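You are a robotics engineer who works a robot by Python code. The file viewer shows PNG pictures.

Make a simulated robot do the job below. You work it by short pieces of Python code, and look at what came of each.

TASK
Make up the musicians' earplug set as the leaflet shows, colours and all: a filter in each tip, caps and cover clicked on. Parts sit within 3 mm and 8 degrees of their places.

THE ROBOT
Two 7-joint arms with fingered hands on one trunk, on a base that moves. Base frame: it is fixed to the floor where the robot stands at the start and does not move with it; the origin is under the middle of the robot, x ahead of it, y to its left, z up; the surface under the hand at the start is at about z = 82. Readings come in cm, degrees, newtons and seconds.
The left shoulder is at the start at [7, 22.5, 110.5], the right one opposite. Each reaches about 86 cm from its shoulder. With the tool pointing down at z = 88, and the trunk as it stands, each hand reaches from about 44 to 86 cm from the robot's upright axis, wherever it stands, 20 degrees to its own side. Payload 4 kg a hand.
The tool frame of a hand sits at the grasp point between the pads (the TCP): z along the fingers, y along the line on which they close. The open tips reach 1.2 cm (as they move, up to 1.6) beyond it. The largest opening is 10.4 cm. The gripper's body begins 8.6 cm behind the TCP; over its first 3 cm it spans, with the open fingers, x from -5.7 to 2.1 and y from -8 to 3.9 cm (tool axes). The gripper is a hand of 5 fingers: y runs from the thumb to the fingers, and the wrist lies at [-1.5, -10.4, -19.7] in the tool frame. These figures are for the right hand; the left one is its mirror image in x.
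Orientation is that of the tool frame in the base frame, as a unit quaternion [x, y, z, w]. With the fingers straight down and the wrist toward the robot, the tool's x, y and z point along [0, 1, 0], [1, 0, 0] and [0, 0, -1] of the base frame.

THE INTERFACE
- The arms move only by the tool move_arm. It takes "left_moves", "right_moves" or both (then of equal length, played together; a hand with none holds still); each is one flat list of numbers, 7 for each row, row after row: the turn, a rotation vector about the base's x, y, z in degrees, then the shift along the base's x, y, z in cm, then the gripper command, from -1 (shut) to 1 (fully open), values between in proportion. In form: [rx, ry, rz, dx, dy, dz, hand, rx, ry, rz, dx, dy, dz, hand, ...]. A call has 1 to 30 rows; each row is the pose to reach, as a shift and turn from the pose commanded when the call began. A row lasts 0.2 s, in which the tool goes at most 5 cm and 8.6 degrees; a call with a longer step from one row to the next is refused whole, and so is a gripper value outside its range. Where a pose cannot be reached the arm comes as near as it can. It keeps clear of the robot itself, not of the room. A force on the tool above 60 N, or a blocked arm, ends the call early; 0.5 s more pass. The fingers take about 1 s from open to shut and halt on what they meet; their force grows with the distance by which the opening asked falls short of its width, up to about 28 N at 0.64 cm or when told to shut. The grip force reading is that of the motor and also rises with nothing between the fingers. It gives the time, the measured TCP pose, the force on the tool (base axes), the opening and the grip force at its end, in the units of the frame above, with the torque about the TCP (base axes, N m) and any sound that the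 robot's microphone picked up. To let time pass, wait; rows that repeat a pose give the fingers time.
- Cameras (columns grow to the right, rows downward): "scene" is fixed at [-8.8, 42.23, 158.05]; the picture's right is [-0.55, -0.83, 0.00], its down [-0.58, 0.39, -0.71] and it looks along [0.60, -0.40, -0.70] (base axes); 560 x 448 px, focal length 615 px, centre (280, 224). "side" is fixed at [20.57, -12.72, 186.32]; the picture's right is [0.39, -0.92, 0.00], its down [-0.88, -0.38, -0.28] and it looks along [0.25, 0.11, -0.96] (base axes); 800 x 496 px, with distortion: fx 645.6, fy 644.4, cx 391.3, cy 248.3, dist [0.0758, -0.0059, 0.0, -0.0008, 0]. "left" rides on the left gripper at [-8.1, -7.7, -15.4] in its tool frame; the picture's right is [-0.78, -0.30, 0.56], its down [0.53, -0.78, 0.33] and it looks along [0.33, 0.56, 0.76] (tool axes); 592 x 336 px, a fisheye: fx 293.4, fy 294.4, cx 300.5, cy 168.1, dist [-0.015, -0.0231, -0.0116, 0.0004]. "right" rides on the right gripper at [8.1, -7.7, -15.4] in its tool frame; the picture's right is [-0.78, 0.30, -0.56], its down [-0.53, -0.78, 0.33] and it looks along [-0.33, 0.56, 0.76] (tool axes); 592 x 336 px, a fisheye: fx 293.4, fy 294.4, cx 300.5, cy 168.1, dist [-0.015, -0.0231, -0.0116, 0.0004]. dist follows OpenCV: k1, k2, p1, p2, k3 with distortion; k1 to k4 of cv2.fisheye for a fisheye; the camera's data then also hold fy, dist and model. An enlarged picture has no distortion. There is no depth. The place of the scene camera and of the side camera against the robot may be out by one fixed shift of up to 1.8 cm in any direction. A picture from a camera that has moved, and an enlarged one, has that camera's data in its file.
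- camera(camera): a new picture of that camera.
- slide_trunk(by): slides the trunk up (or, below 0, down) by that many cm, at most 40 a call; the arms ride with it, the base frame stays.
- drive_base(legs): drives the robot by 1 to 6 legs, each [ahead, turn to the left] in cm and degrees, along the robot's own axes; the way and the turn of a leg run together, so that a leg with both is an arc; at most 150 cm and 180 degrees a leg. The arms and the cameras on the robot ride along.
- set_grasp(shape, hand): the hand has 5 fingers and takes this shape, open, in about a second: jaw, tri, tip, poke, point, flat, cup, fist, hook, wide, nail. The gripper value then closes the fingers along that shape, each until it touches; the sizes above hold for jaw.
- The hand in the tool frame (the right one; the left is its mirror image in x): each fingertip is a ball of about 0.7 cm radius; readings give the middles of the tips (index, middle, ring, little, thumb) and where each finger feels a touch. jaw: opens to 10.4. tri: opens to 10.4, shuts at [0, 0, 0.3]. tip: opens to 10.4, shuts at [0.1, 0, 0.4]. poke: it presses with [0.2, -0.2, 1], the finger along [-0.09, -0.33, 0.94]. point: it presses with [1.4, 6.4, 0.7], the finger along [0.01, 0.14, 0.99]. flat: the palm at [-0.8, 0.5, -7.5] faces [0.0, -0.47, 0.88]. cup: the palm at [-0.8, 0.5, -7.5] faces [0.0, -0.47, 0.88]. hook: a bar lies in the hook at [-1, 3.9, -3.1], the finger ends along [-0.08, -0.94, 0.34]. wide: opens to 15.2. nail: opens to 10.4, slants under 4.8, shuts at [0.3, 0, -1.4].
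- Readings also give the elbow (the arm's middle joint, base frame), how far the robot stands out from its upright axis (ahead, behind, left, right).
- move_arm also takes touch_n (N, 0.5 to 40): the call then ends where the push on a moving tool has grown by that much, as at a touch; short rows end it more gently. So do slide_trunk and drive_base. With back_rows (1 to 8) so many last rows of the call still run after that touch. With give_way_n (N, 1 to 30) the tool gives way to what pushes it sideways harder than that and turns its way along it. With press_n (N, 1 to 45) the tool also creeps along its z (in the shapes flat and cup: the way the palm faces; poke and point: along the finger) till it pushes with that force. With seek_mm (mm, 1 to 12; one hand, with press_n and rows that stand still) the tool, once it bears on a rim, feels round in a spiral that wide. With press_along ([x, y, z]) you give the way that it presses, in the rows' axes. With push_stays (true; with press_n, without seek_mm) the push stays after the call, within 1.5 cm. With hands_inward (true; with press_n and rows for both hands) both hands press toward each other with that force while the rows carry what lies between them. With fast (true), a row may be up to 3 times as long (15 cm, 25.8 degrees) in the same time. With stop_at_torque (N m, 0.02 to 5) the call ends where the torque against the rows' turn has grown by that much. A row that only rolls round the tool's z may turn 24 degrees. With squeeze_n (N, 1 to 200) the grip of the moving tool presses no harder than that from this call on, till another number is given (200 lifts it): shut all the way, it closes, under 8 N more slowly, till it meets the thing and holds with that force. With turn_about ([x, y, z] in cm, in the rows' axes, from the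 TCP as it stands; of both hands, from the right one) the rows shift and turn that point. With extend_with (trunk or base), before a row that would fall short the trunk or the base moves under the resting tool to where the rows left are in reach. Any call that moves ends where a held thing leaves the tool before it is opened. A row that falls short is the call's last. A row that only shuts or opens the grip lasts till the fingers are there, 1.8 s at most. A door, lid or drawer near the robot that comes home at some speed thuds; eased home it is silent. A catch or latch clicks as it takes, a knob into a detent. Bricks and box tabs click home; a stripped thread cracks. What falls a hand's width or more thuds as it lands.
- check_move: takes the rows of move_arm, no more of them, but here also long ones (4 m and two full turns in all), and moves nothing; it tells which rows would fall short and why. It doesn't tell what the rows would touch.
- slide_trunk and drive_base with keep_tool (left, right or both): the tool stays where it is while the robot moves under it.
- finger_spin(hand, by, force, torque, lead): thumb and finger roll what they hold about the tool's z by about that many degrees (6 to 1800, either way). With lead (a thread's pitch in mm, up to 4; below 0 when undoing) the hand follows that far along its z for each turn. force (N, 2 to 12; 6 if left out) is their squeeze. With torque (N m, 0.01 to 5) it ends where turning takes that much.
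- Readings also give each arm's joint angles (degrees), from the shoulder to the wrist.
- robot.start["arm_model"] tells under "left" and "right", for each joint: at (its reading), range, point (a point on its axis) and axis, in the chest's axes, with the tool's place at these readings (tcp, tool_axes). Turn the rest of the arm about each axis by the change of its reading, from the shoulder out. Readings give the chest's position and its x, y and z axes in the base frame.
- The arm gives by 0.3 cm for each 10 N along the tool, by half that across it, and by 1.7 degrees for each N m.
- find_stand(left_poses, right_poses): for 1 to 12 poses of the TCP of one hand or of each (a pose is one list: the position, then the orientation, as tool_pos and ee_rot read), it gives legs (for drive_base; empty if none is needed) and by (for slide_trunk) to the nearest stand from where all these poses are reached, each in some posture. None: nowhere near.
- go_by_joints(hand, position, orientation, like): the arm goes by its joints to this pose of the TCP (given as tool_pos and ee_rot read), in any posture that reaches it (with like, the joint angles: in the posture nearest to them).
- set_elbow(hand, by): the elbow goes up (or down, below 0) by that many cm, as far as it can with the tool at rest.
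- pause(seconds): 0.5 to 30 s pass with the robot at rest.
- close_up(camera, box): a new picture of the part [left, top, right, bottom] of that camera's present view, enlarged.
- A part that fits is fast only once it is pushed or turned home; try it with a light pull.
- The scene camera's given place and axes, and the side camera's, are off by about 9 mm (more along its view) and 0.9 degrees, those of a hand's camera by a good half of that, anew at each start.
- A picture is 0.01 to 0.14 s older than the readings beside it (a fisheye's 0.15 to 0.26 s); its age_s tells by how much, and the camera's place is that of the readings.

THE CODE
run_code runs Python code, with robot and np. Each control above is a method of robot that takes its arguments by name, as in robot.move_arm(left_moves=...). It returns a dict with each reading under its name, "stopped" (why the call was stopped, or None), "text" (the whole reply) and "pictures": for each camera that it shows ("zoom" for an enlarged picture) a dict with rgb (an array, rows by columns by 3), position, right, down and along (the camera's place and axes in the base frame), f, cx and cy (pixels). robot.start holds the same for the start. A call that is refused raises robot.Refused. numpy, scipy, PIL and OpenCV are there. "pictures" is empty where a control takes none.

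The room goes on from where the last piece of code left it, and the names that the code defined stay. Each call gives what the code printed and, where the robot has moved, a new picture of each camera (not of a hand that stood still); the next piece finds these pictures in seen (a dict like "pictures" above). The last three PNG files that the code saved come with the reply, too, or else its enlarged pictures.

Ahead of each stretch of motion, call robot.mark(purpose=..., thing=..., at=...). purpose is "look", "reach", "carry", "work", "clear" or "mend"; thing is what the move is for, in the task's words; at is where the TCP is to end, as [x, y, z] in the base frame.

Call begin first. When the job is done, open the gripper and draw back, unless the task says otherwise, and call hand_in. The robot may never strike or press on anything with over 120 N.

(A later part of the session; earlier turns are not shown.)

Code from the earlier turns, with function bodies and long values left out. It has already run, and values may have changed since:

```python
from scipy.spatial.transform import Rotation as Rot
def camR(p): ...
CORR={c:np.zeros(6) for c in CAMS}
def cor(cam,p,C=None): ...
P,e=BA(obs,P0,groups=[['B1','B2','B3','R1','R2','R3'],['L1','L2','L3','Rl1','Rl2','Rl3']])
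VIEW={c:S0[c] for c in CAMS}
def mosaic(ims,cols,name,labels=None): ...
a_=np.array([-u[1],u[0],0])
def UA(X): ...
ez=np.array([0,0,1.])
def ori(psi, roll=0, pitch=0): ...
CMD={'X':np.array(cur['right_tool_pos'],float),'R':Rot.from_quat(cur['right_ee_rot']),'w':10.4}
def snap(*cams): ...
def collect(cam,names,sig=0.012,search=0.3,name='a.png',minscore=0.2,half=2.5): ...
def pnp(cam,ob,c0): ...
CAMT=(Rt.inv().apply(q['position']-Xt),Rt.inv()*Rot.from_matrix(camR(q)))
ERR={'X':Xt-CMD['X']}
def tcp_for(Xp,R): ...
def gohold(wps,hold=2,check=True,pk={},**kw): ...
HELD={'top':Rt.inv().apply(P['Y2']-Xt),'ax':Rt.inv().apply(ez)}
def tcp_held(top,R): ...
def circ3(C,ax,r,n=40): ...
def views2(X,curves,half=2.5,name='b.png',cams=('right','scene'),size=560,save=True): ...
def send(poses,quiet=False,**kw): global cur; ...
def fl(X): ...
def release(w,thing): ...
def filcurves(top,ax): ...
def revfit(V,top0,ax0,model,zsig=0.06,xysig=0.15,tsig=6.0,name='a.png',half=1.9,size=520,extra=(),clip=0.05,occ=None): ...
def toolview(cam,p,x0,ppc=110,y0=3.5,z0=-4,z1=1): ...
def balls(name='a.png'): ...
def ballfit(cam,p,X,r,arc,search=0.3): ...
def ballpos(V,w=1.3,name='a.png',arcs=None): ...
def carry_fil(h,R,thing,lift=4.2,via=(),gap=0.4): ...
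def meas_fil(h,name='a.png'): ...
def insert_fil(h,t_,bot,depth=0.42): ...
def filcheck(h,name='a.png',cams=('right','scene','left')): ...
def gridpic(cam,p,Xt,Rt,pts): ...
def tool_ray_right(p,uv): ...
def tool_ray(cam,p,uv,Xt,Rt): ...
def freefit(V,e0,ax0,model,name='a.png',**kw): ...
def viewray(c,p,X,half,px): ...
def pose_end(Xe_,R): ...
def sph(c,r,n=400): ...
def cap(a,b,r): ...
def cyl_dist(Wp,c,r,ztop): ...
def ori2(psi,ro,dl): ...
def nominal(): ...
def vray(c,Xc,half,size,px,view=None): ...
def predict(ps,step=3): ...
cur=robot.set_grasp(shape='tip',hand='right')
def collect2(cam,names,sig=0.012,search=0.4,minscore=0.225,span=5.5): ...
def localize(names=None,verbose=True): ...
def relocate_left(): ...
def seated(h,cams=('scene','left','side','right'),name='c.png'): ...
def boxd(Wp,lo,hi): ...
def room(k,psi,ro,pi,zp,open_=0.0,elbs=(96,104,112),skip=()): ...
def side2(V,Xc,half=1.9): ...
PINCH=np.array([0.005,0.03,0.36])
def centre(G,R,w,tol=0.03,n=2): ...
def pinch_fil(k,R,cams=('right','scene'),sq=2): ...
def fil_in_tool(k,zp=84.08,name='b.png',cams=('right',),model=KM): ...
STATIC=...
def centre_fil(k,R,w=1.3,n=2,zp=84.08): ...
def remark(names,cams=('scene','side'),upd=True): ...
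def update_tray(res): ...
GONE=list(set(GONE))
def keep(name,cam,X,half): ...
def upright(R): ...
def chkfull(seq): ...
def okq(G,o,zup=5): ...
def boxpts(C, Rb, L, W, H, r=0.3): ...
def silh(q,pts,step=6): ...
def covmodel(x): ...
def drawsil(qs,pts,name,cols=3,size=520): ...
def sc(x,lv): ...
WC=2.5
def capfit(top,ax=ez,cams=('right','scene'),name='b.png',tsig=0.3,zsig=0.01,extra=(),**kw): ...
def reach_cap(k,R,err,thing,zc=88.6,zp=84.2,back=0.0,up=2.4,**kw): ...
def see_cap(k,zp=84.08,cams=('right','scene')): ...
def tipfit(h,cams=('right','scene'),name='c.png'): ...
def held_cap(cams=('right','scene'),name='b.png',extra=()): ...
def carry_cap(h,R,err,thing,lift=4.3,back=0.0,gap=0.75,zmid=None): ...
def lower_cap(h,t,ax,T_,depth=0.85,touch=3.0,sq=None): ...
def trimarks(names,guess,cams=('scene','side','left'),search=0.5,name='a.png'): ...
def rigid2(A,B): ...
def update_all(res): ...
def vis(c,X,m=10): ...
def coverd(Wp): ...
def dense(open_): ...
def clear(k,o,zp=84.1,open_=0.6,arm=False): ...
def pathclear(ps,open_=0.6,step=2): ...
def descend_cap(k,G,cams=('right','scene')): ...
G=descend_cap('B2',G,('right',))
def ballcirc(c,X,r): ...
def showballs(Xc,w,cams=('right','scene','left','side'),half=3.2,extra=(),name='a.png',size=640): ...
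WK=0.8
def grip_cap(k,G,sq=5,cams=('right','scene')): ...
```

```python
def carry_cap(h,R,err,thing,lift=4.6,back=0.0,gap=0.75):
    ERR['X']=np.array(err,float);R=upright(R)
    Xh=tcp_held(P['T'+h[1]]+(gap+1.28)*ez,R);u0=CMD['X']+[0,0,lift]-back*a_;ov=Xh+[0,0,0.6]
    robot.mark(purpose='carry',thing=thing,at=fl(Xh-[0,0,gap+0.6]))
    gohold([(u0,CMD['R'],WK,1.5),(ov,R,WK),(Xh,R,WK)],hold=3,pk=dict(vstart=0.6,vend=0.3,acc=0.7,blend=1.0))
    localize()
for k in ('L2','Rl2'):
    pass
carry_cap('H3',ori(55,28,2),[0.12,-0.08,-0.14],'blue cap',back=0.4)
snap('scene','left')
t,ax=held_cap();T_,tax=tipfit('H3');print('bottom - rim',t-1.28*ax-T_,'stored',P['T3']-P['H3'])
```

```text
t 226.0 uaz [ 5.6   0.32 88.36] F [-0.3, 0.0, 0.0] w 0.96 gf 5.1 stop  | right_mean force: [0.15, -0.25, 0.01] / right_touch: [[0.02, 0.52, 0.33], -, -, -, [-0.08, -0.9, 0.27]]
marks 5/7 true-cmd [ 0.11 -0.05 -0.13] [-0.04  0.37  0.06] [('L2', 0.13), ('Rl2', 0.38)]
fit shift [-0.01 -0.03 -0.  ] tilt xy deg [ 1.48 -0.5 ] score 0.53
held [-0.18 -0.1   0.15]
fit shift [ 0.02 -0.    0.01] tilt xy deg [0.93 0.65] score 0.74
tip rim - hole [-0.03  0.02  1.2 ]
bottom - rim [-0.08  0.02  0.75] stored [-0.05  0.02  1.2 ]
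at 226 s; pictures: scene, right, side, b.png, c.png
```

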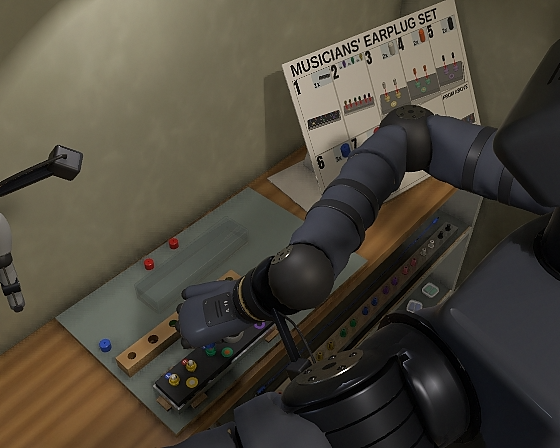

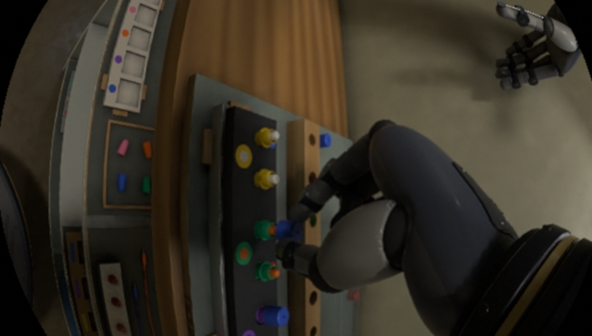

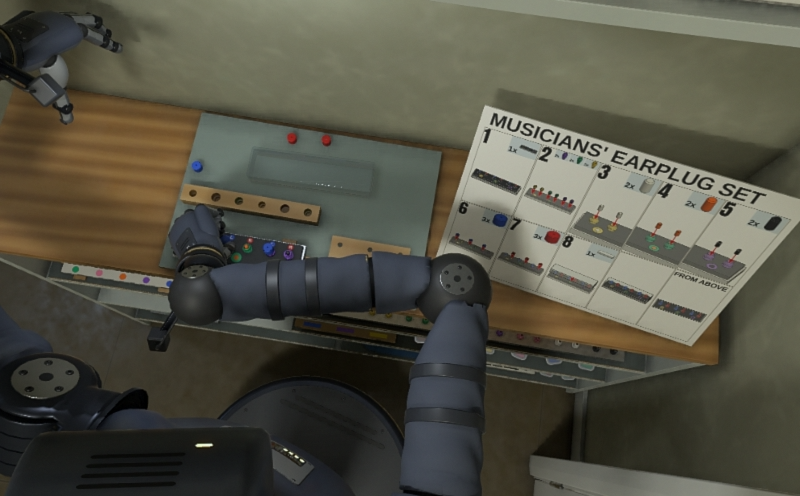

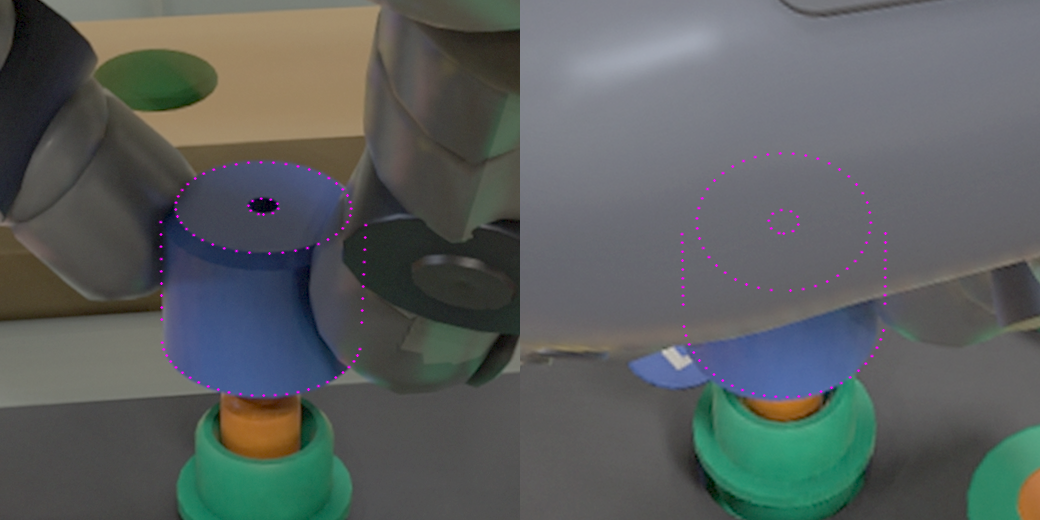

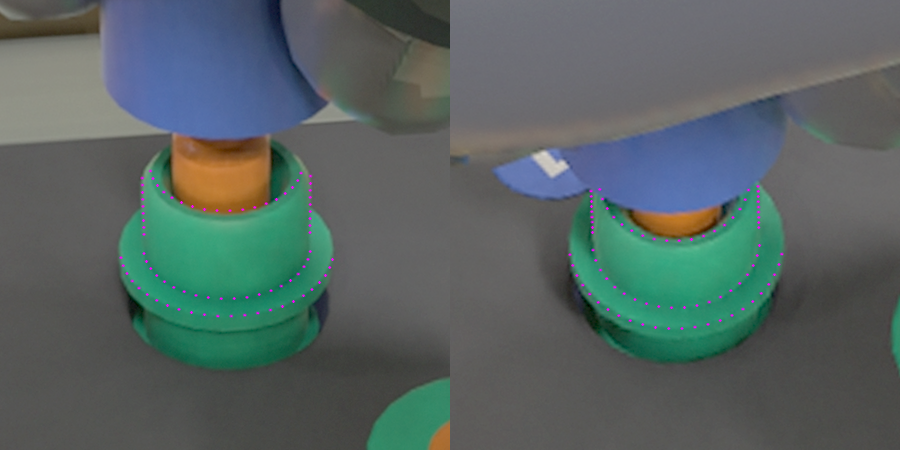

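```python
def lower_cap(h,t,ax,T_,depth=0.9,touch=3.0,cams=('right','scene'),thing='blue cap'):
    R=CMD['R'];bot=t-1.28*ax;d=T_-(bot+0.15*(t-bot));d[2]=0;X0=CMD['X'].copy();dz=bot[2]-T_[2]
    zs=[0.08,dz*0.55,dz-0.05]+list(np.arange(dz+0.15,dz+depth+0.01,0.15))
    e0=ERR['X'].copy()
    r=send([(X0+d-[0,0,z],R,WK) for z in zs],touch_n=touch)
    if r['stopped']: CMD['X'][:2]=(X0+d)[:2]
    localize();snap('scene');t,ax=held_cap(cams);print('bottom - rim',t-1.28*ax-T_,'top - hole',t-P[h]);return t,ax
P['T3']=T_.copy()
t,ax=lower_cap('H3',t,ax,T_)
```

```text
t 228.1 uaz [ 5.49  0.5  87.31] F [0.3, -1.2, 0.2] w 0.95 gf 5.5 stop stopped in row 8 (right hand): the force on the tool changed by as much as was asked; the  | right_touch: [[-0.02, 0.63, 0.41], -, -, -, [0.03, -0.85, 0.45]]
marks 5/5 true-cmd [ 0.17  0.03 -0.  ] [-0.1   0.42  0.11] []
fit shift [ 0.05 -0.   -0.01] tilt xy deg [ 2.86 -0.8 ] score 0.58
held [-0.22 -0.09  0.18]
bottom - rim [ 0.07  0.09 -0.39] top - hole [0.11 0.09 2.09]
at 228 s; pictures: scene, right, side, b.png
```

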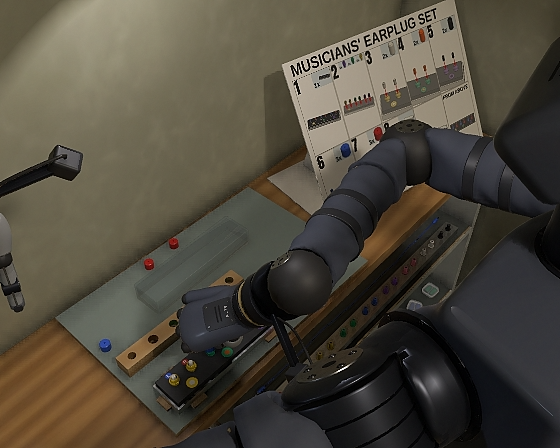

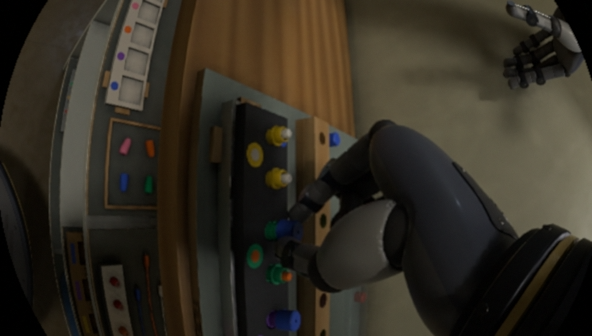

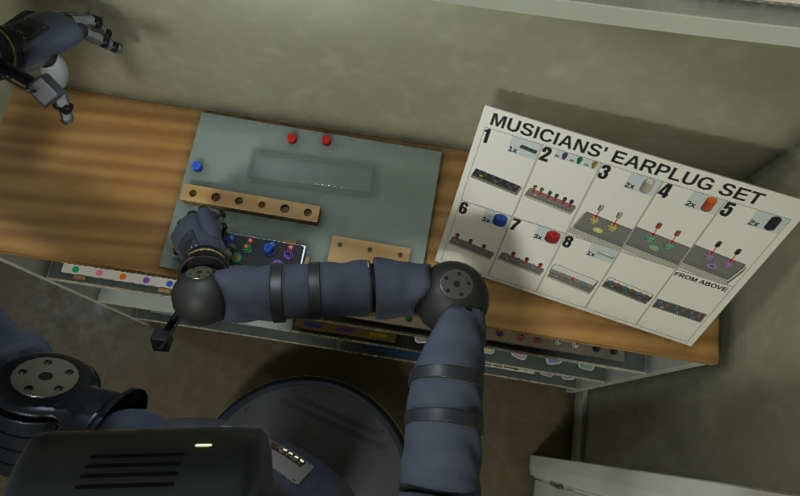

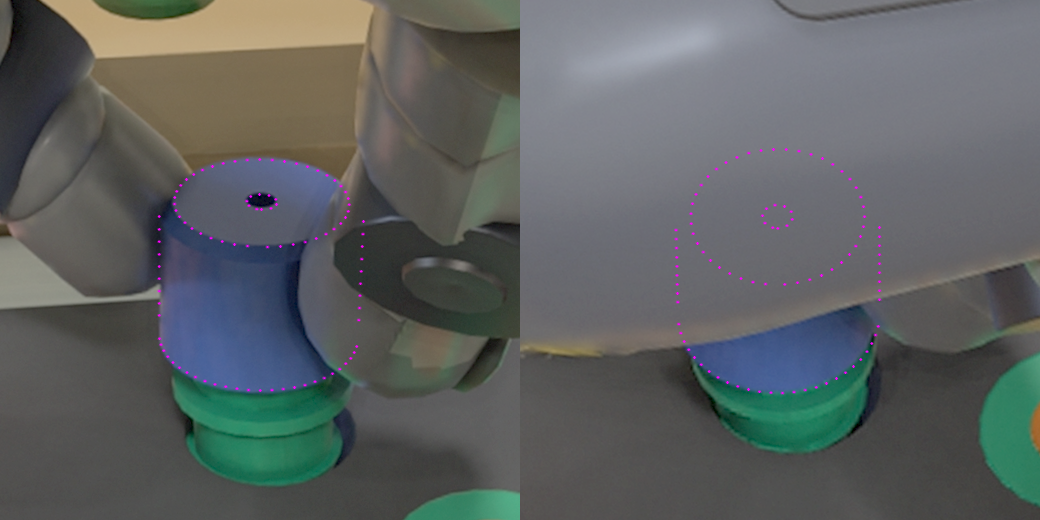

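```python
X0=CMD['X'].copy();R=CMD['R'];d=np.array([-0.08,-0.08,0])
r=send([(X0+d-[0,0,z],R,WK) for z in (0.1,0.25,0.4,0.45,0.45)])
localize();snap('scene');t,ax=held_cap();print('top - hole',t-P['H3'],'bot - hole',t-1.28*ax-P['H3'])
```

```text
t 229.1 uaz [ 5.57  0.44 86.98] F [-0.2, 0.3, 1.5] w 0.86 gf 3.5 stop  | right_touch: [[-0.1, 0.68, 0.54], -, -, -, [-0.08, -0.74, 0.42]]
marks 5/5 true-cmd [ 0.21 -0.09  0.21] [-0.05  0.38  0.09] []
fit shift [0.03 0.05 0.05] tilt xy deg [ 3.17 -0.99] score 0.53
held [-0.25 -0.03  0.14]
top - hole [ 0.1  -0.06  1.9 ] bot - hole [ 0.03 -0.04  0.62]
at 229 s; pictures: scene, right, side, b.png
```

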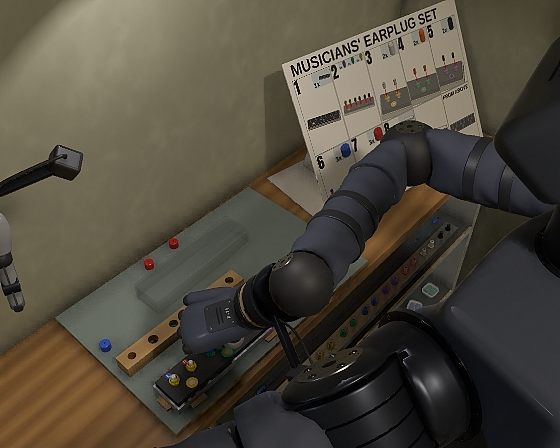

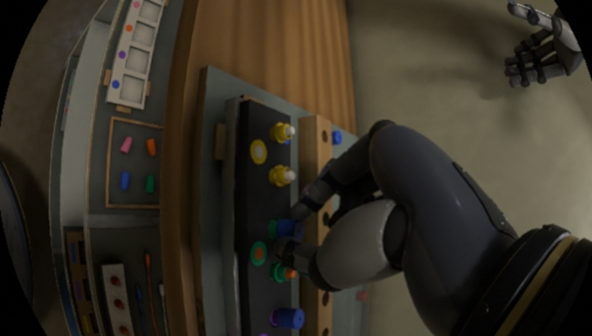

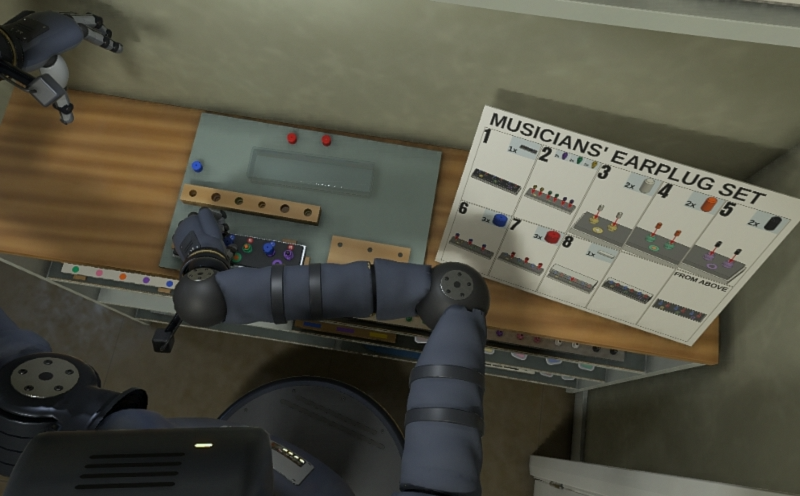

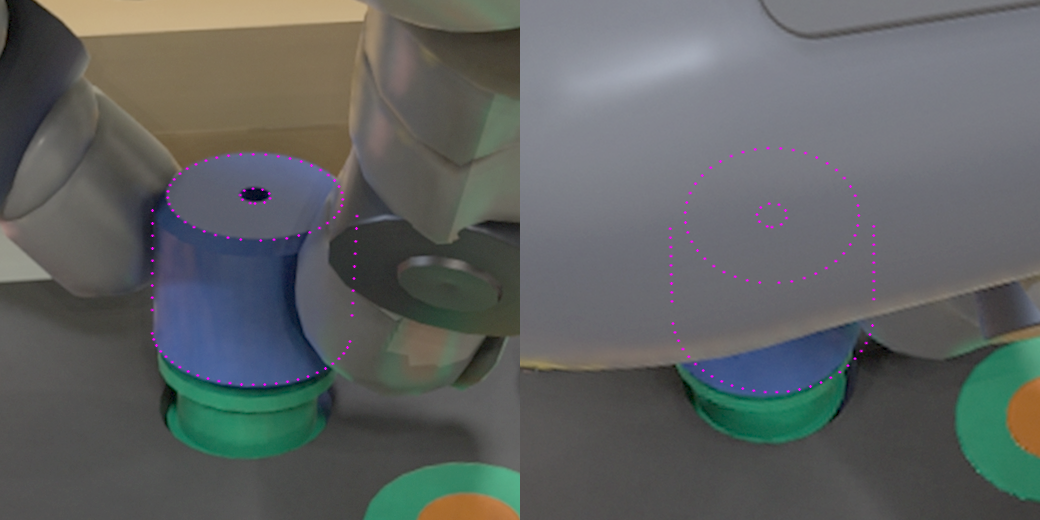

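```python
release(2.4,'blue cap')
localize();snap('scene')
t,ax=capfit(P['H3']+1.9*ez,tsig=8,zsig=0.15,cams=('right','scene'));print('top - hole',t-P['H3'])
up=(CMD['X']+[0,0,2.5],CMD['R'])
G=P['B1'].copy();G[2]=84.1
for ro in (20,24,28,32): print('B1',ro,[(ps,okq(G,(ps,ro,2),4.5)) for ps in (75,80,85,90,95,100)])
for ro in (-15,-20,-25): print('B1',ro,[(ps,okq(G,(ps,ro,2),4.5)) for ps in (25,30,35,40,45)])
G=P['H1']+1.6*ez
for ro in (20,24,28,32): print('H1',ro,[(ps,okq(G,(ps,ro,2),2)) for ps in (55,60,65,70)])
for ro in (-15,-20,): print('H1',ro,[(ps,okq(G,(ps,ro,2),2)) for ps in (30,40,50)])
```

```text
marks 3/3 true-cmd [ 0.14 -0.01  0.09] [-0.11  0.34  0.11] []
fit shift [-0.05  0.    0.01] tilt xy deg [-0.37  0.14] score 0.60
top - hole [-0.05  0.    1.91]
B1 20 [(75, '0.6'), (80, '4.5'), (85, '1.1'), (90, '2.2'), (95, '3.2'), (100, '0.4')]
B1 24 [(75, '0.6'), (80, 'ok'), (85, 'ok'), (90, 'ok'), (95, 'ok'), (100, 'ok')]
B1 28 [(75, '0.4'), (80, 'ok'), (85, 'ok'), (90, 'ok'), (95, 'ok'), (100, 'ok')]
B1 32 [(75, '0.4'), (80, 'ok'), (85, 'ok'), (90, 'ok'), (95, 'ok'), (100, 'ok')]
B1 -15 [(25, 'ok'), (30, 'ok'), (35, 'ok'), (40, 'ok'), (45, '2.1')]
B1 -20 [(25, 'ok'), (30, 'ok'), (35, 'ok'), (40, 'ok'), (45, 'ok')]
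B1 -25 [(25, 'ok'), (30, 'ok'), (35, 'ok'), (40, 'ok'), (45, 'ok')]
H1 20 [(55, 'ok'), (60, 'ok'), (65, 'ok'), (70, 'ok')]
H1 24 [(55, '0.7'), (60, 'ok'), (65, 'ok'), (70, 'ok')]
H1 28 [(55, '1.4'), (60, '0.8'), (65, 'ok'), (70, 'ok')]
H1 32 [(55, '2.1'), (60, '1.1'), (65, 'ok'), (70, 'ok')]
H1 -15 [(30, 'ok'), (40, 'ok'), (50, 'ok')]
H1 -20 [(30, 'ok'), (40, 'ok'), (50, 'ok')]
at 231 s; pictures: scene, right, side, b.png
```

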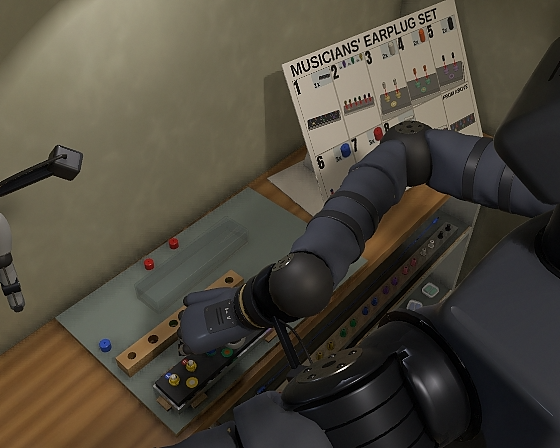

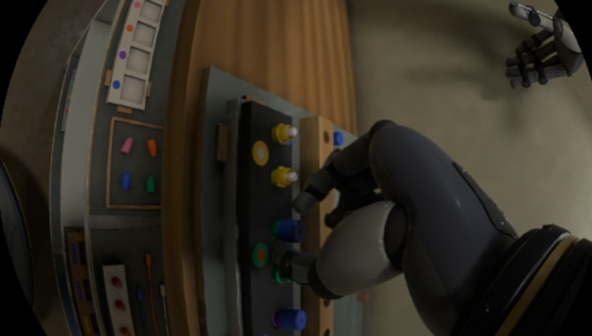

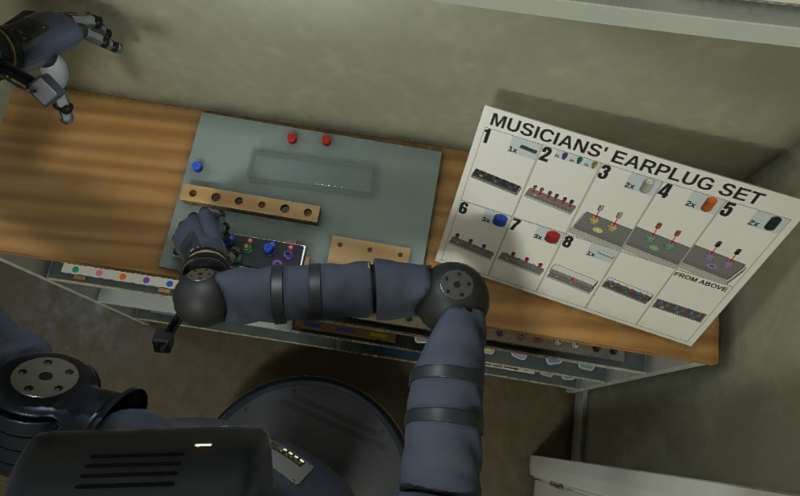

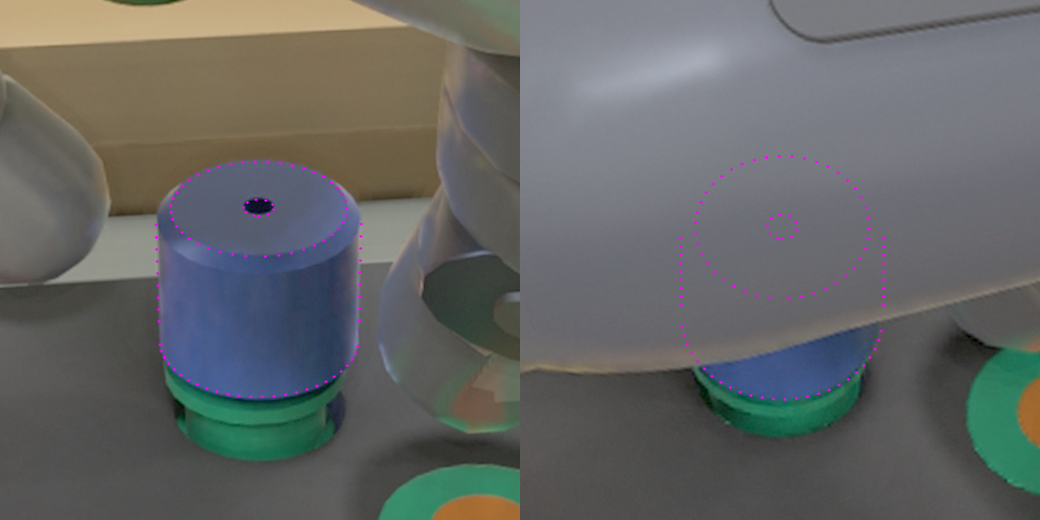

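```python
# fold the bookkeeping offset from the last stop back into CMD
dC=ERR['X']-np.array([0.11,-0.05,-0.13]);CMD['X']=CMD['X']+dC;ERR['X']=ERR['X']-dC
for k in ('L2','Rl2'):
    if k in STATIC: STATIC.remove(k)
STATIC.append('B1')
R=ori(88,25,2);ERR['X']=np.array([0.1,-0.05,-0.13]);G=P['B1'].copy();G[2]=84.22;Xg=tcp_for(G,R)
u0=CMD['X']+[0,0,2.3];ov=Xg+[0,0,3.0];mid=u0*0.45+ov*0.55;mid[2]=u0[2]-0.4
wps=[(u0,CMD['R'],2.4,1.5),(mid,ori(80,26,2),WC),(ov,R,WC),(Xg,R,WC,1.2)]
robot.mark(purpose='reach',thing='blue cap',at=fl(Xg))
gohold(wps,hold=3,pk=dict(vstart=0.7,vend=0.35,acc=0.7,blend=1.2))
snap('scene','left')
G=see_cap('B1',zp=84.1)
```

```text
t 233.8 uaz [-3.03 13.36 84.27] F [-0.8, -0.5, 0.2] w 2.62 gf 0.1 stop  | right_mean force: [-0.3, 0.3, -0.19]
marks 2/2 true-cmd [ 0.11 -0.07 -0.25] [-0.06  0.06 -0.05] []
fit shift [-0.01 -0.01  0.  ] tilt xy deg [-0.05 -0.05] score 0.65
pinch - target (tool) [-0.02 -0.01  0.01] base [ 0.03 -0.01 -0.  ]
at 234 s; pictures: scene, right, side, b.png
```

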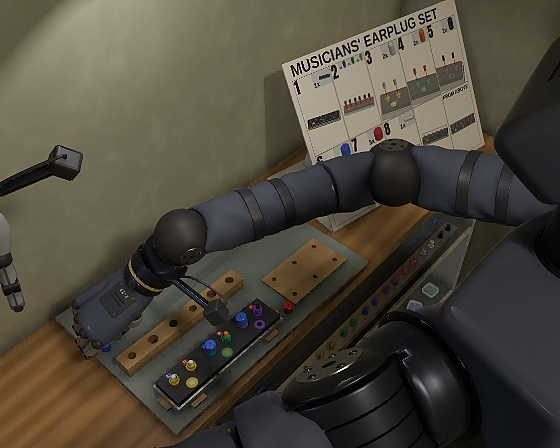

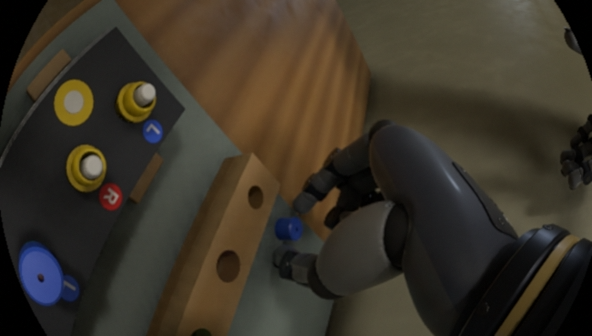

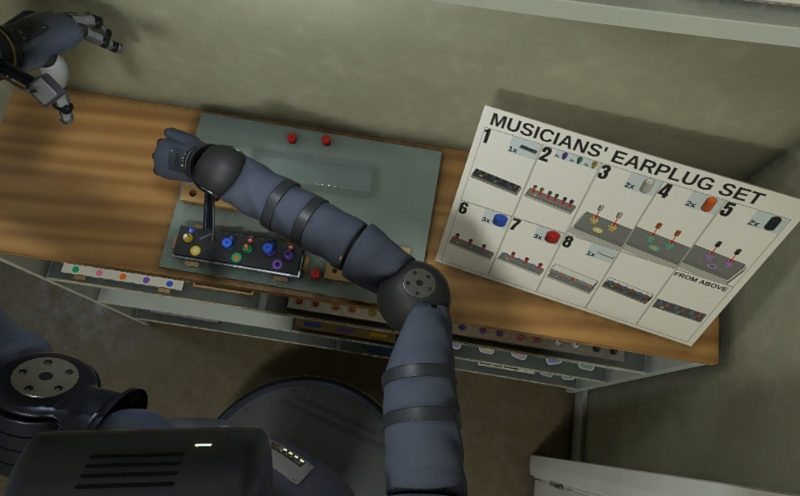

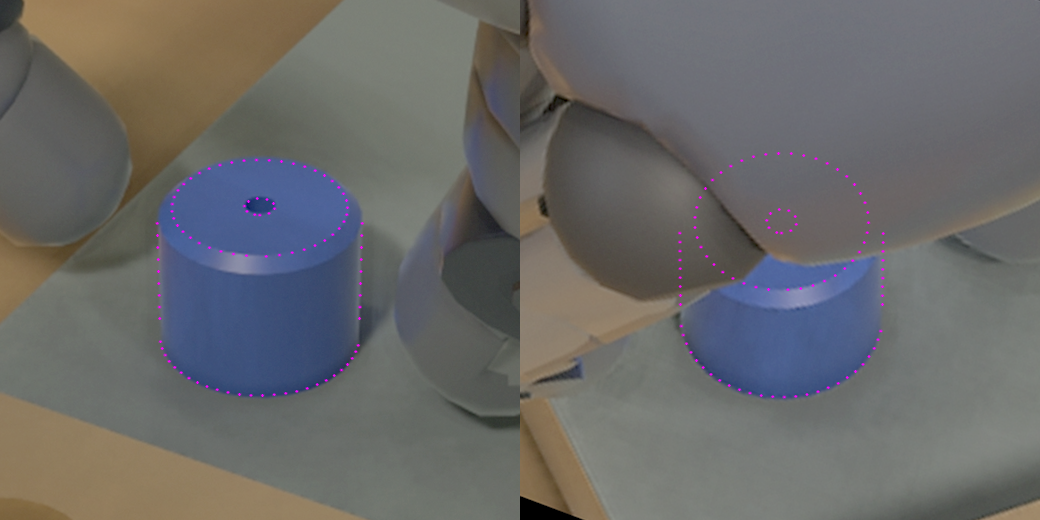

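```python
ob=collect('right',['L1','Rl1','C1','S1','S2','B1'],search=0.3,name='a.png')
c,e=pnp('right',ob,CORR['right']);print([(o['name'],round(float(x),3)) for o,x in zip(ob,e)])
q=cor('right',VIEW['right'],{'right':c});Rt2=Rot.from_matrix(camR(q))*CAMT[1].inv();Xt2=q['position']-Rt2.apply(CAMT[0])
print(Xt2-CMD['X'],np.degrees((Rt2*CMD['R'].inv()).as_rotvec()),Xt2+Rt2.apply(PINCH)-G)
```

```text
[('L1', 0.003), ('Rl1', 0.005), ('C1', 0.004), ('S1', 0.006), ('S2', 0.003), ('B1', 0.008)]
[ 0.11 -0.07 -0.25] [-0.18  0.2   0.05] [ 0.03 -0.01 -0.  ]
at 234 s; pictures: a.png
```

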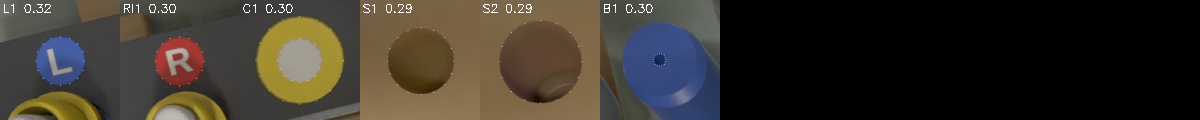

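```python
def close_cap(k,sq=5,cams=('right','scene')):
    R=CMD['R'];Xg=CMD['X'].copy()
    send([(Xg,R,WK),(Xg,R,WK)],squeeze_n=sq)
    if k in STATIC: STATIC.remove(k)
    GONE.append(k)
    Xt,Rt=nominal();t,ax=capfit(P[k],cams=cams,tsig=5,zsig=0.03)
    HELD['top']=Rt.inv().apply(t-Xt);HELD['ax']=Rt.inv().apply(ax);c=HELD['top']-0.25*HELD['ax'];print('held',HELD['top'],HELD['ax'],'axis at pinch',c)
    tc=cur.get('right_touch');return bool(tc and tc[0] is not None and tc[4] is not None and abs(c[0])<0.16 and np.degrees(np.arccos(ax[2]))<7)
ok=close_cap('B1');print(ok)
if ok:
    R=upright(ori(67,25,2));ERR['X']=np.array([0.13,-0.04,-0.17])
    Xh=tcp_held(P['T1']+(0.75+1.28)*ez,R);u0=CMD['X']+[0,0,3.6];ov=Xh+[0,0,0.6];mid=(u0+ov)/2+[0,0,0.5]
    robot.mark(purpose='carry',thing='blue cap',at=fl(Xh-[0,0,1.35]))
    gohold([(u0,CMD['R'],WK,1.5),(mid,upright(ori(82,25,2)),WK),(ov,R,WK),(Xh,R,WK)],hold=3,pk=dict(vstart=0.6,vend=0.3,acc=0.7,blend=1.0))
    localize();snap('scene','left')
    t,ax=held_cap();T_,tax=tipfit('H1');print('bottom - rim',t-1.28*ax-T_,'stored',P['T1']-P['H1'])
```

```text
t 235.3 uaz [-3.01 13.37 84.27] F [0.4, -0.6, -0.2] w 1.31 gf 4.9 stop  | right_mean force: [-0.15, 0.13, -0.04] / right_touch: [[0.14, 0.7, 0.35], -, -, -, [0.03, -0.74, 0.28]]
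fit shift [-0.04  0.04  0.07] tilt xy deg [0.07 0.69] score 0.57
held [-0.07  0.11  0.1 ] [-0.43  0.04 -0.9 ] axis at pinch [0.03 0.1  0.33]
True
t 238.1 uaz [-0.65  0.49 88.31] F [-0.5, 0.1, -0.1] w 1.31 gf 4.9 stop  | right_mean force: [0.06, 0.28, -0.03] / right_touch: [[-0.01, 0.78, 0.25], -, -, -, [-0.02, -0.75, 0.27]]
marks 3/3 true-cmd [ 0.13 -0.11 -0.22] [-0.25  0.35 -0.14] []
fit shift [-0.    0.    0.01] tilt xy deg [-0.62 -0.27] score 0.53
held [-0.08  0.11  0.09]
fit shift [-0.01  0.01  0.01] tilt xy deg [-2.62  1.13] score 0.75
tip rim - hole [0.01 0.07 1.2 ]
bottom - rim [ 0.02 -0.07  0.7 ] stored [0.02 0.06 1.19]
at 238 s; pictures: scene, right, side, b.png, c.png
```

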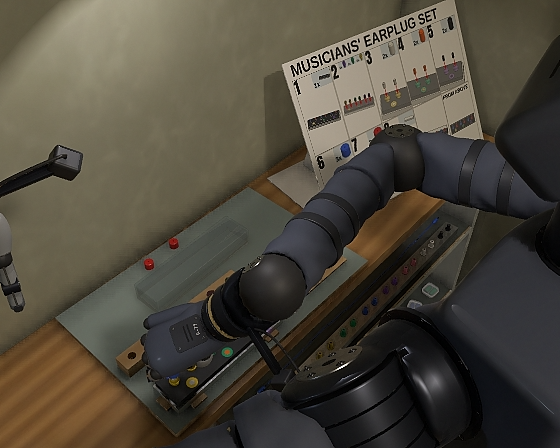

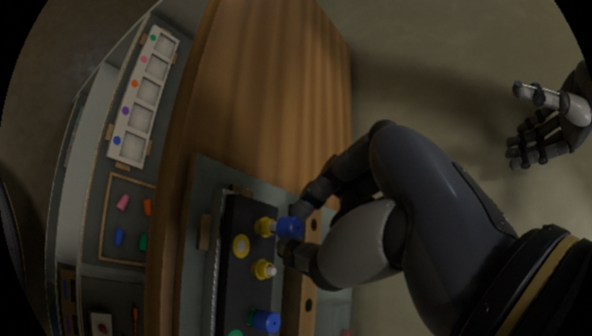

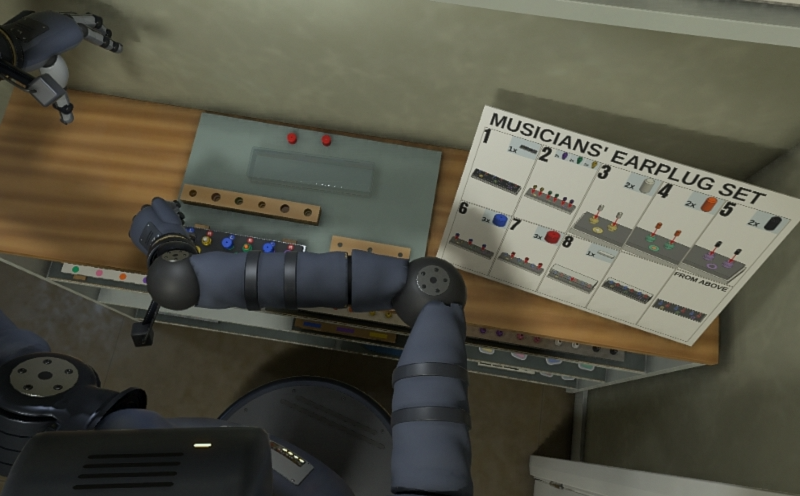

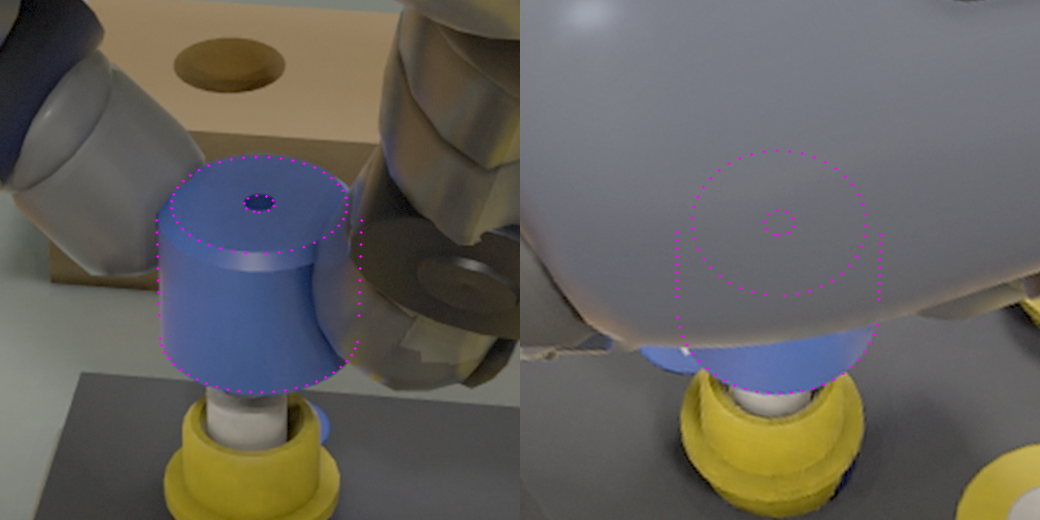

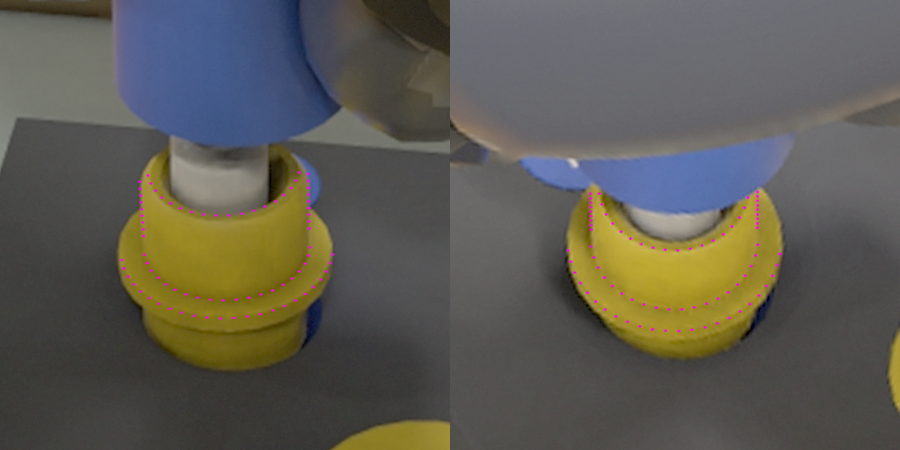

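```python
def lower_cap(h,t,ax,T_,touch=4.0,cams=('right','scene'),ztop=1.78):
    R=CMD['R'];bot=t-1.28*ax;d=T_-(bot+0.15*(t-bot));d[2]=0;X0=CMD['X'].copy();dz=bot[2]-T_[2]
    d2=P[h]-(bot+t)/2;d2[2]=0;zend=t[2]-(P[h][2]+ztop)
    zs=[0.08,dz*0.55,dz-0.05];ps=[(X0+d-[0,0,z],R,WK) for z in zs]
    for s in (0.3,0.55,0.8,1,1,1): ps.append((X0+d+(d2-d)*max(0,(s-0.3)/0.7)-[0,0,zs[-1]+(zend-zs[-1])*s],R,WK))
    r=send(ps,touch_n=touch)
    if r['stopped']: CMD['X'][:2]=(X0+d2)[:2]
    localize();snap('scene');t,ax=held_cap(cams);print('top - hole',t-P[h],'bot - hole',t-1.28*ax-P[h]);return t,ax
P['T1']=T_.copy()
t,ax=lower_cap('H1',t,ax,T_)
```

```text
t 240.1 uaz [-0.76  0.49 87.02] F [0.8, 0.2, 0.4] w 1.31 gf 4.7 stop  | right_mean force: [-0.14, -0.03, 0.57] / right_touch: [[-0.04, 0.81, 0.29], -, -, -, [-0.05, -0.74, 0.39]]
marks 3/3 true-cmd [ 0.13 -0.14 -0.16] [-0.22  0.36 -0.1 ] []
fit shift [-0.03 -0.01  0.04] tilt xy deg [-0.62 -0.93] score 0.55
held [-0.07  0.09  0.04]
top - hole [-0.04 -0.05  1.88] bot - hole [-0.03 -0.02  0.6 ]
at 240 s; pictures: scene, right, side, b.png
```

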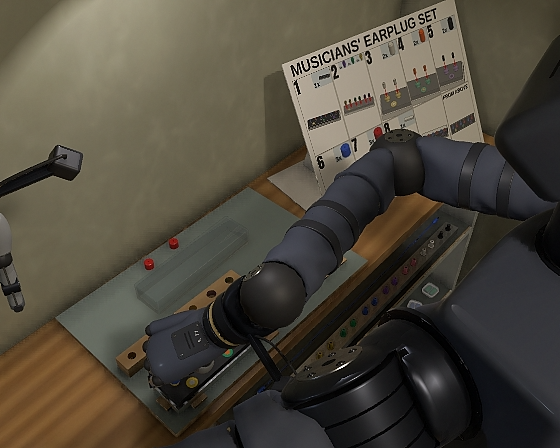

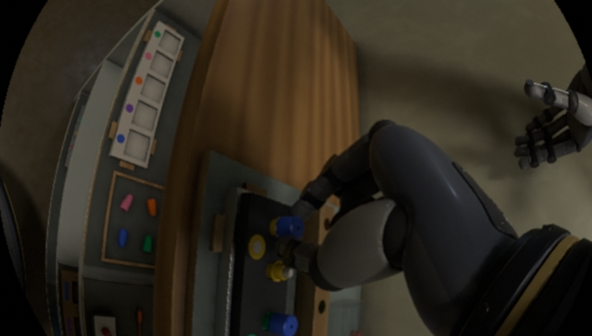

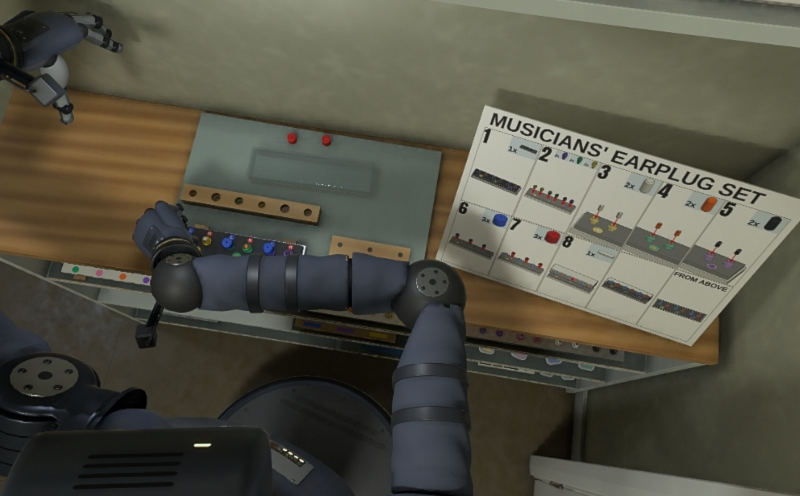

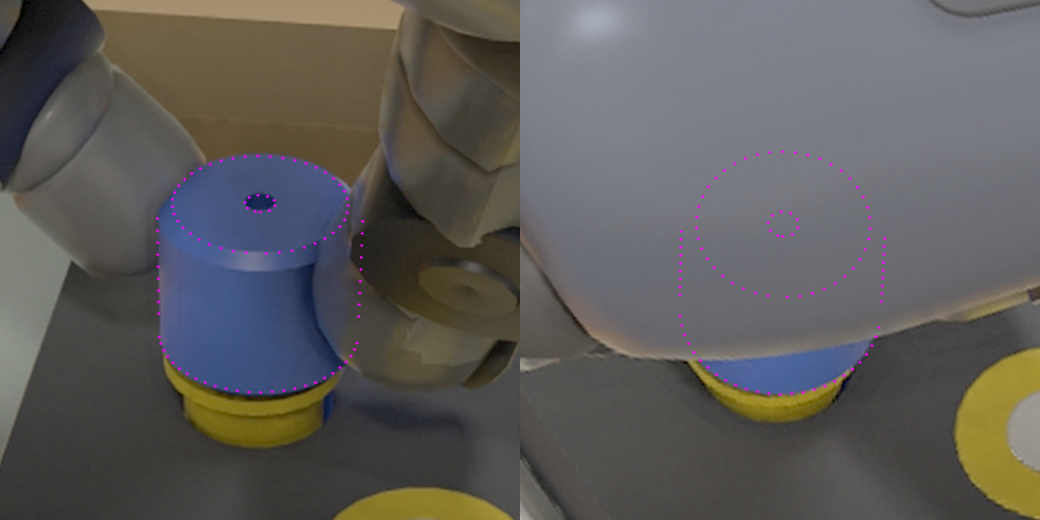

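```python
release(2.4,'blue cap')
up=(CMD['X']+[0,0,2.5],CMD['R'])
for h in ('H1','H3','H6'):
    G=P[h]+2.5*ez
    for ro,pi in ((-5,19),(-3,12),(0,6)): print(h,ro,pi,[(ps,okq(G,(ps,ro,pi),3)) for ps in (40,50,60,70,80,90)])
```

```text
H1 -5 19 [(40, 'ok'), (50, 'ok'), (60, 'ok'), (70, 'ok'), (80, 'ok'), (90, 'ok')]
H1 -3 12 [(40, 'ok'), (50, 'ok'), (60, 'ok'), (70, 'ok'), (80, 'ok'), (90, 'ok')]
H1 0 6 [(40, 'ok'), (50, 'ok'), (60, 'ok'), (70, 'ok'), (80, 'ok'), (90, 'ok')]
H3 -5 19 [(40, 'ok'), (50, 'ok'), (60, 'ok'), (70, 'ok'), (80, 'ok'), (90, 'ok')]
H3 -3 12 [(40, 'ok'), (50, 'ok'), (60, 'ok'), (70, 'ok'), (80, 'ok'), (90, 'ok')]
H3 0 6 [(40, 'ok'), (50, 'ok'), (60, 'ok'), (70, 'ok'), (80, 'ok'), (90, 'ok')]
H6 -5 19 [(40, 'ok'), (50, 'ok'), (60, 'ok'), (70, 'ok'), (80, 'ok'), (90, 'ok')]
H6 -3 12 [(40, 'ok'), (50, 'ok'), (60, 'ok'), (70, 'ok'), (80, 'ok'), (90, 'ok')]
H6 0 6 [(40, 'ok'), (50, 'ok'), (60, 'ok'), (70, 'ok'), (80, 'ok'), (90, 'ok')]
at 242 s; pictures: scene, right, side
```

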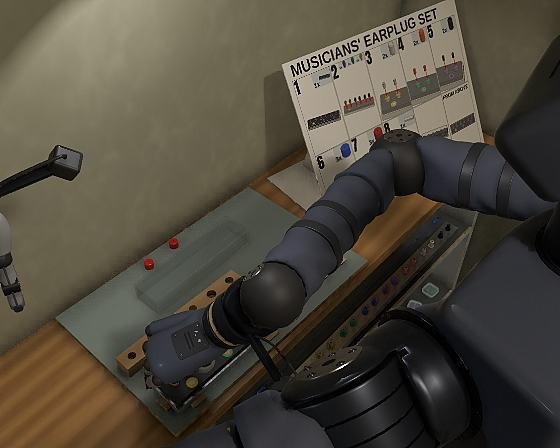

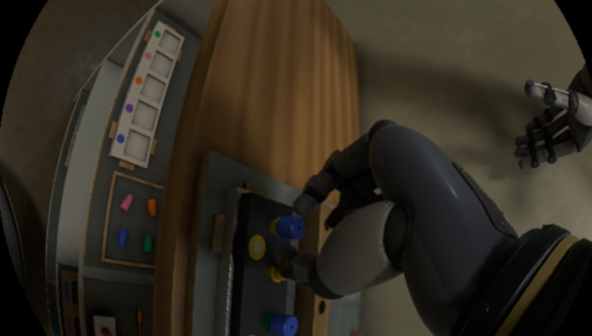

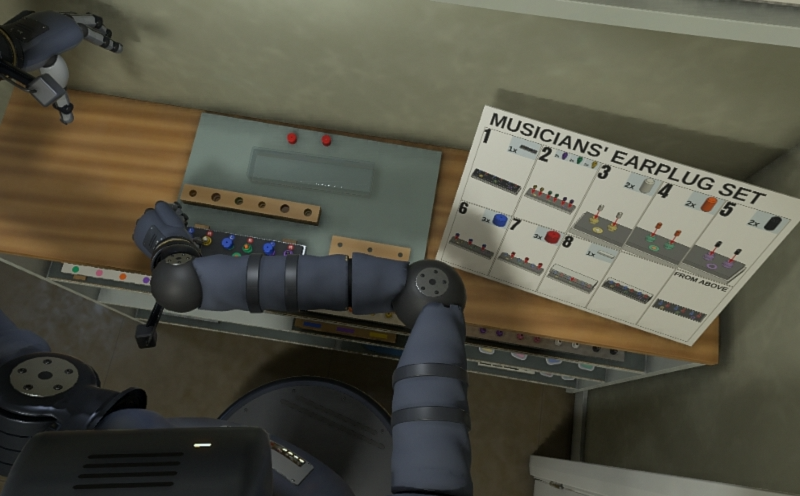

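```python
RP=ori(60,-4,17);POKE=np.array([0.26,0.03,0.34])
Xh=P['H1']+(1.9+0.7+2.2)*ez-RP.apply(POKE)-ERR['X']
robot.mark(purpose='reach',thing='blue cap',at=fl(Xh-[0,0,2.2]))
u0=CMD['X']+[0,0,1.9]
gohold([(u0,CMD['R'],2.4,1.2),(Xh,RP,2.4)],hold=0,pk=dict(vstart=0.6,vend=0.4,acc=0.7,blend=0.5))
cur=robot.set_grasp(shape='poke',hand='right');CMD['w']=10.4;print(cur['text'])
Xt,Rt=localize();snap('scene','left','side')
ft=np.array(cur['right_fingertips']);print(np.round([UA(Xt+Rt.apply(f)) for f in ft],2))
Xb=Xt+Rt.apply(POKE)
ims=[]
for c in ('right','scene','left'):
    ims+=views2(Xb-1.2*ez,[ballcirc(c,Xb,0.68),circ3(P['H1']+1.9*ez,ez,0.665)],3.2,cams=(c,),size=560,save=False)
mosaic(ims,3,'a.png')
```

```text
t 243.5 uaz [-0.51  0.8  90.12] F [-0.6, -0.5, -0.3] w 2.46 gf 0.0 stop  | 
time: 245.1
left_tool_pos: [45.67, 42.15, 105.97]
left_ee_rot: [0.707, 0.708, 0.0, 0.0]
left_force: [-0.6, 0.5, 0.2]
left_moment: [-0.01, -0.01, 0.02]
left_grip_width: 10.36
left_grasp_force: 0.2
left_shape: jaw
left_fingertips: [[-0.52, 5.78, 0.3], [1.16, 5.9, 0.38], [2.83, 6.01, -0.07], [4.23, 5.69, -1.87], [-0.06, -5.87, 0.19]]
left_joint angles: [41.2, 70.2, 0.4, 113.7, 73.5, -102.0, 22.6]
left_elbow: [15.82, 53.42, 103.61]
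right_tool_pos: [34.85, 28.22, 90.12]
right_ee_rot: [0.138, 0.979, 0.149, -0.016]
right_force: [-0.1, -0.1, 0.3]
right_moment: [0.01, -0.02, 0.04]
right_grip_width: 0.0
right_grasp_force: 0.1
right_shape: poke
right_fingertips: [[0.17, 0.29, 0.35], [-0.95, -0.35, -4.58], [-2.51, -0.71, -4.81], [-3.83, -0.75, -5.48], [1.27, 0.09, -3.78]]
right_joint angles: [74.6, -4.4, -86.0, 100.7, 48.2, -50.2, 39.6]
right_elbow: [38.39, -18.1, 102.17]
trunk travel left (down, up): [-60.3, 33.7]
robot x, y, heading: [0.07, 0.07, 0.2]
stands out: [53.4, 27.0, 61.0, 30.8]
chest position: [0.04, 0.04, 110.74]
chest axes: [[1.0, 0.0, -0.0001], [0.0, 1.0, -0.0002], [0.0001, 0.0002, 1.0]]
marks 3/4 true-cmd [ 0.16 -0.14 -0.28] [-0.07  0.12  0.09] [('Rl1', 0.45)]
[[-0.82  0.93 89.89]
 [ 1.68  1.15 94.33]
 [ 2.81  2.31 94.33]
 [ 3.69  3.37 94.87]
 [-0.02 -0.48 93.85]]
at 245 s; pictures: scene, right, side, a.png
```

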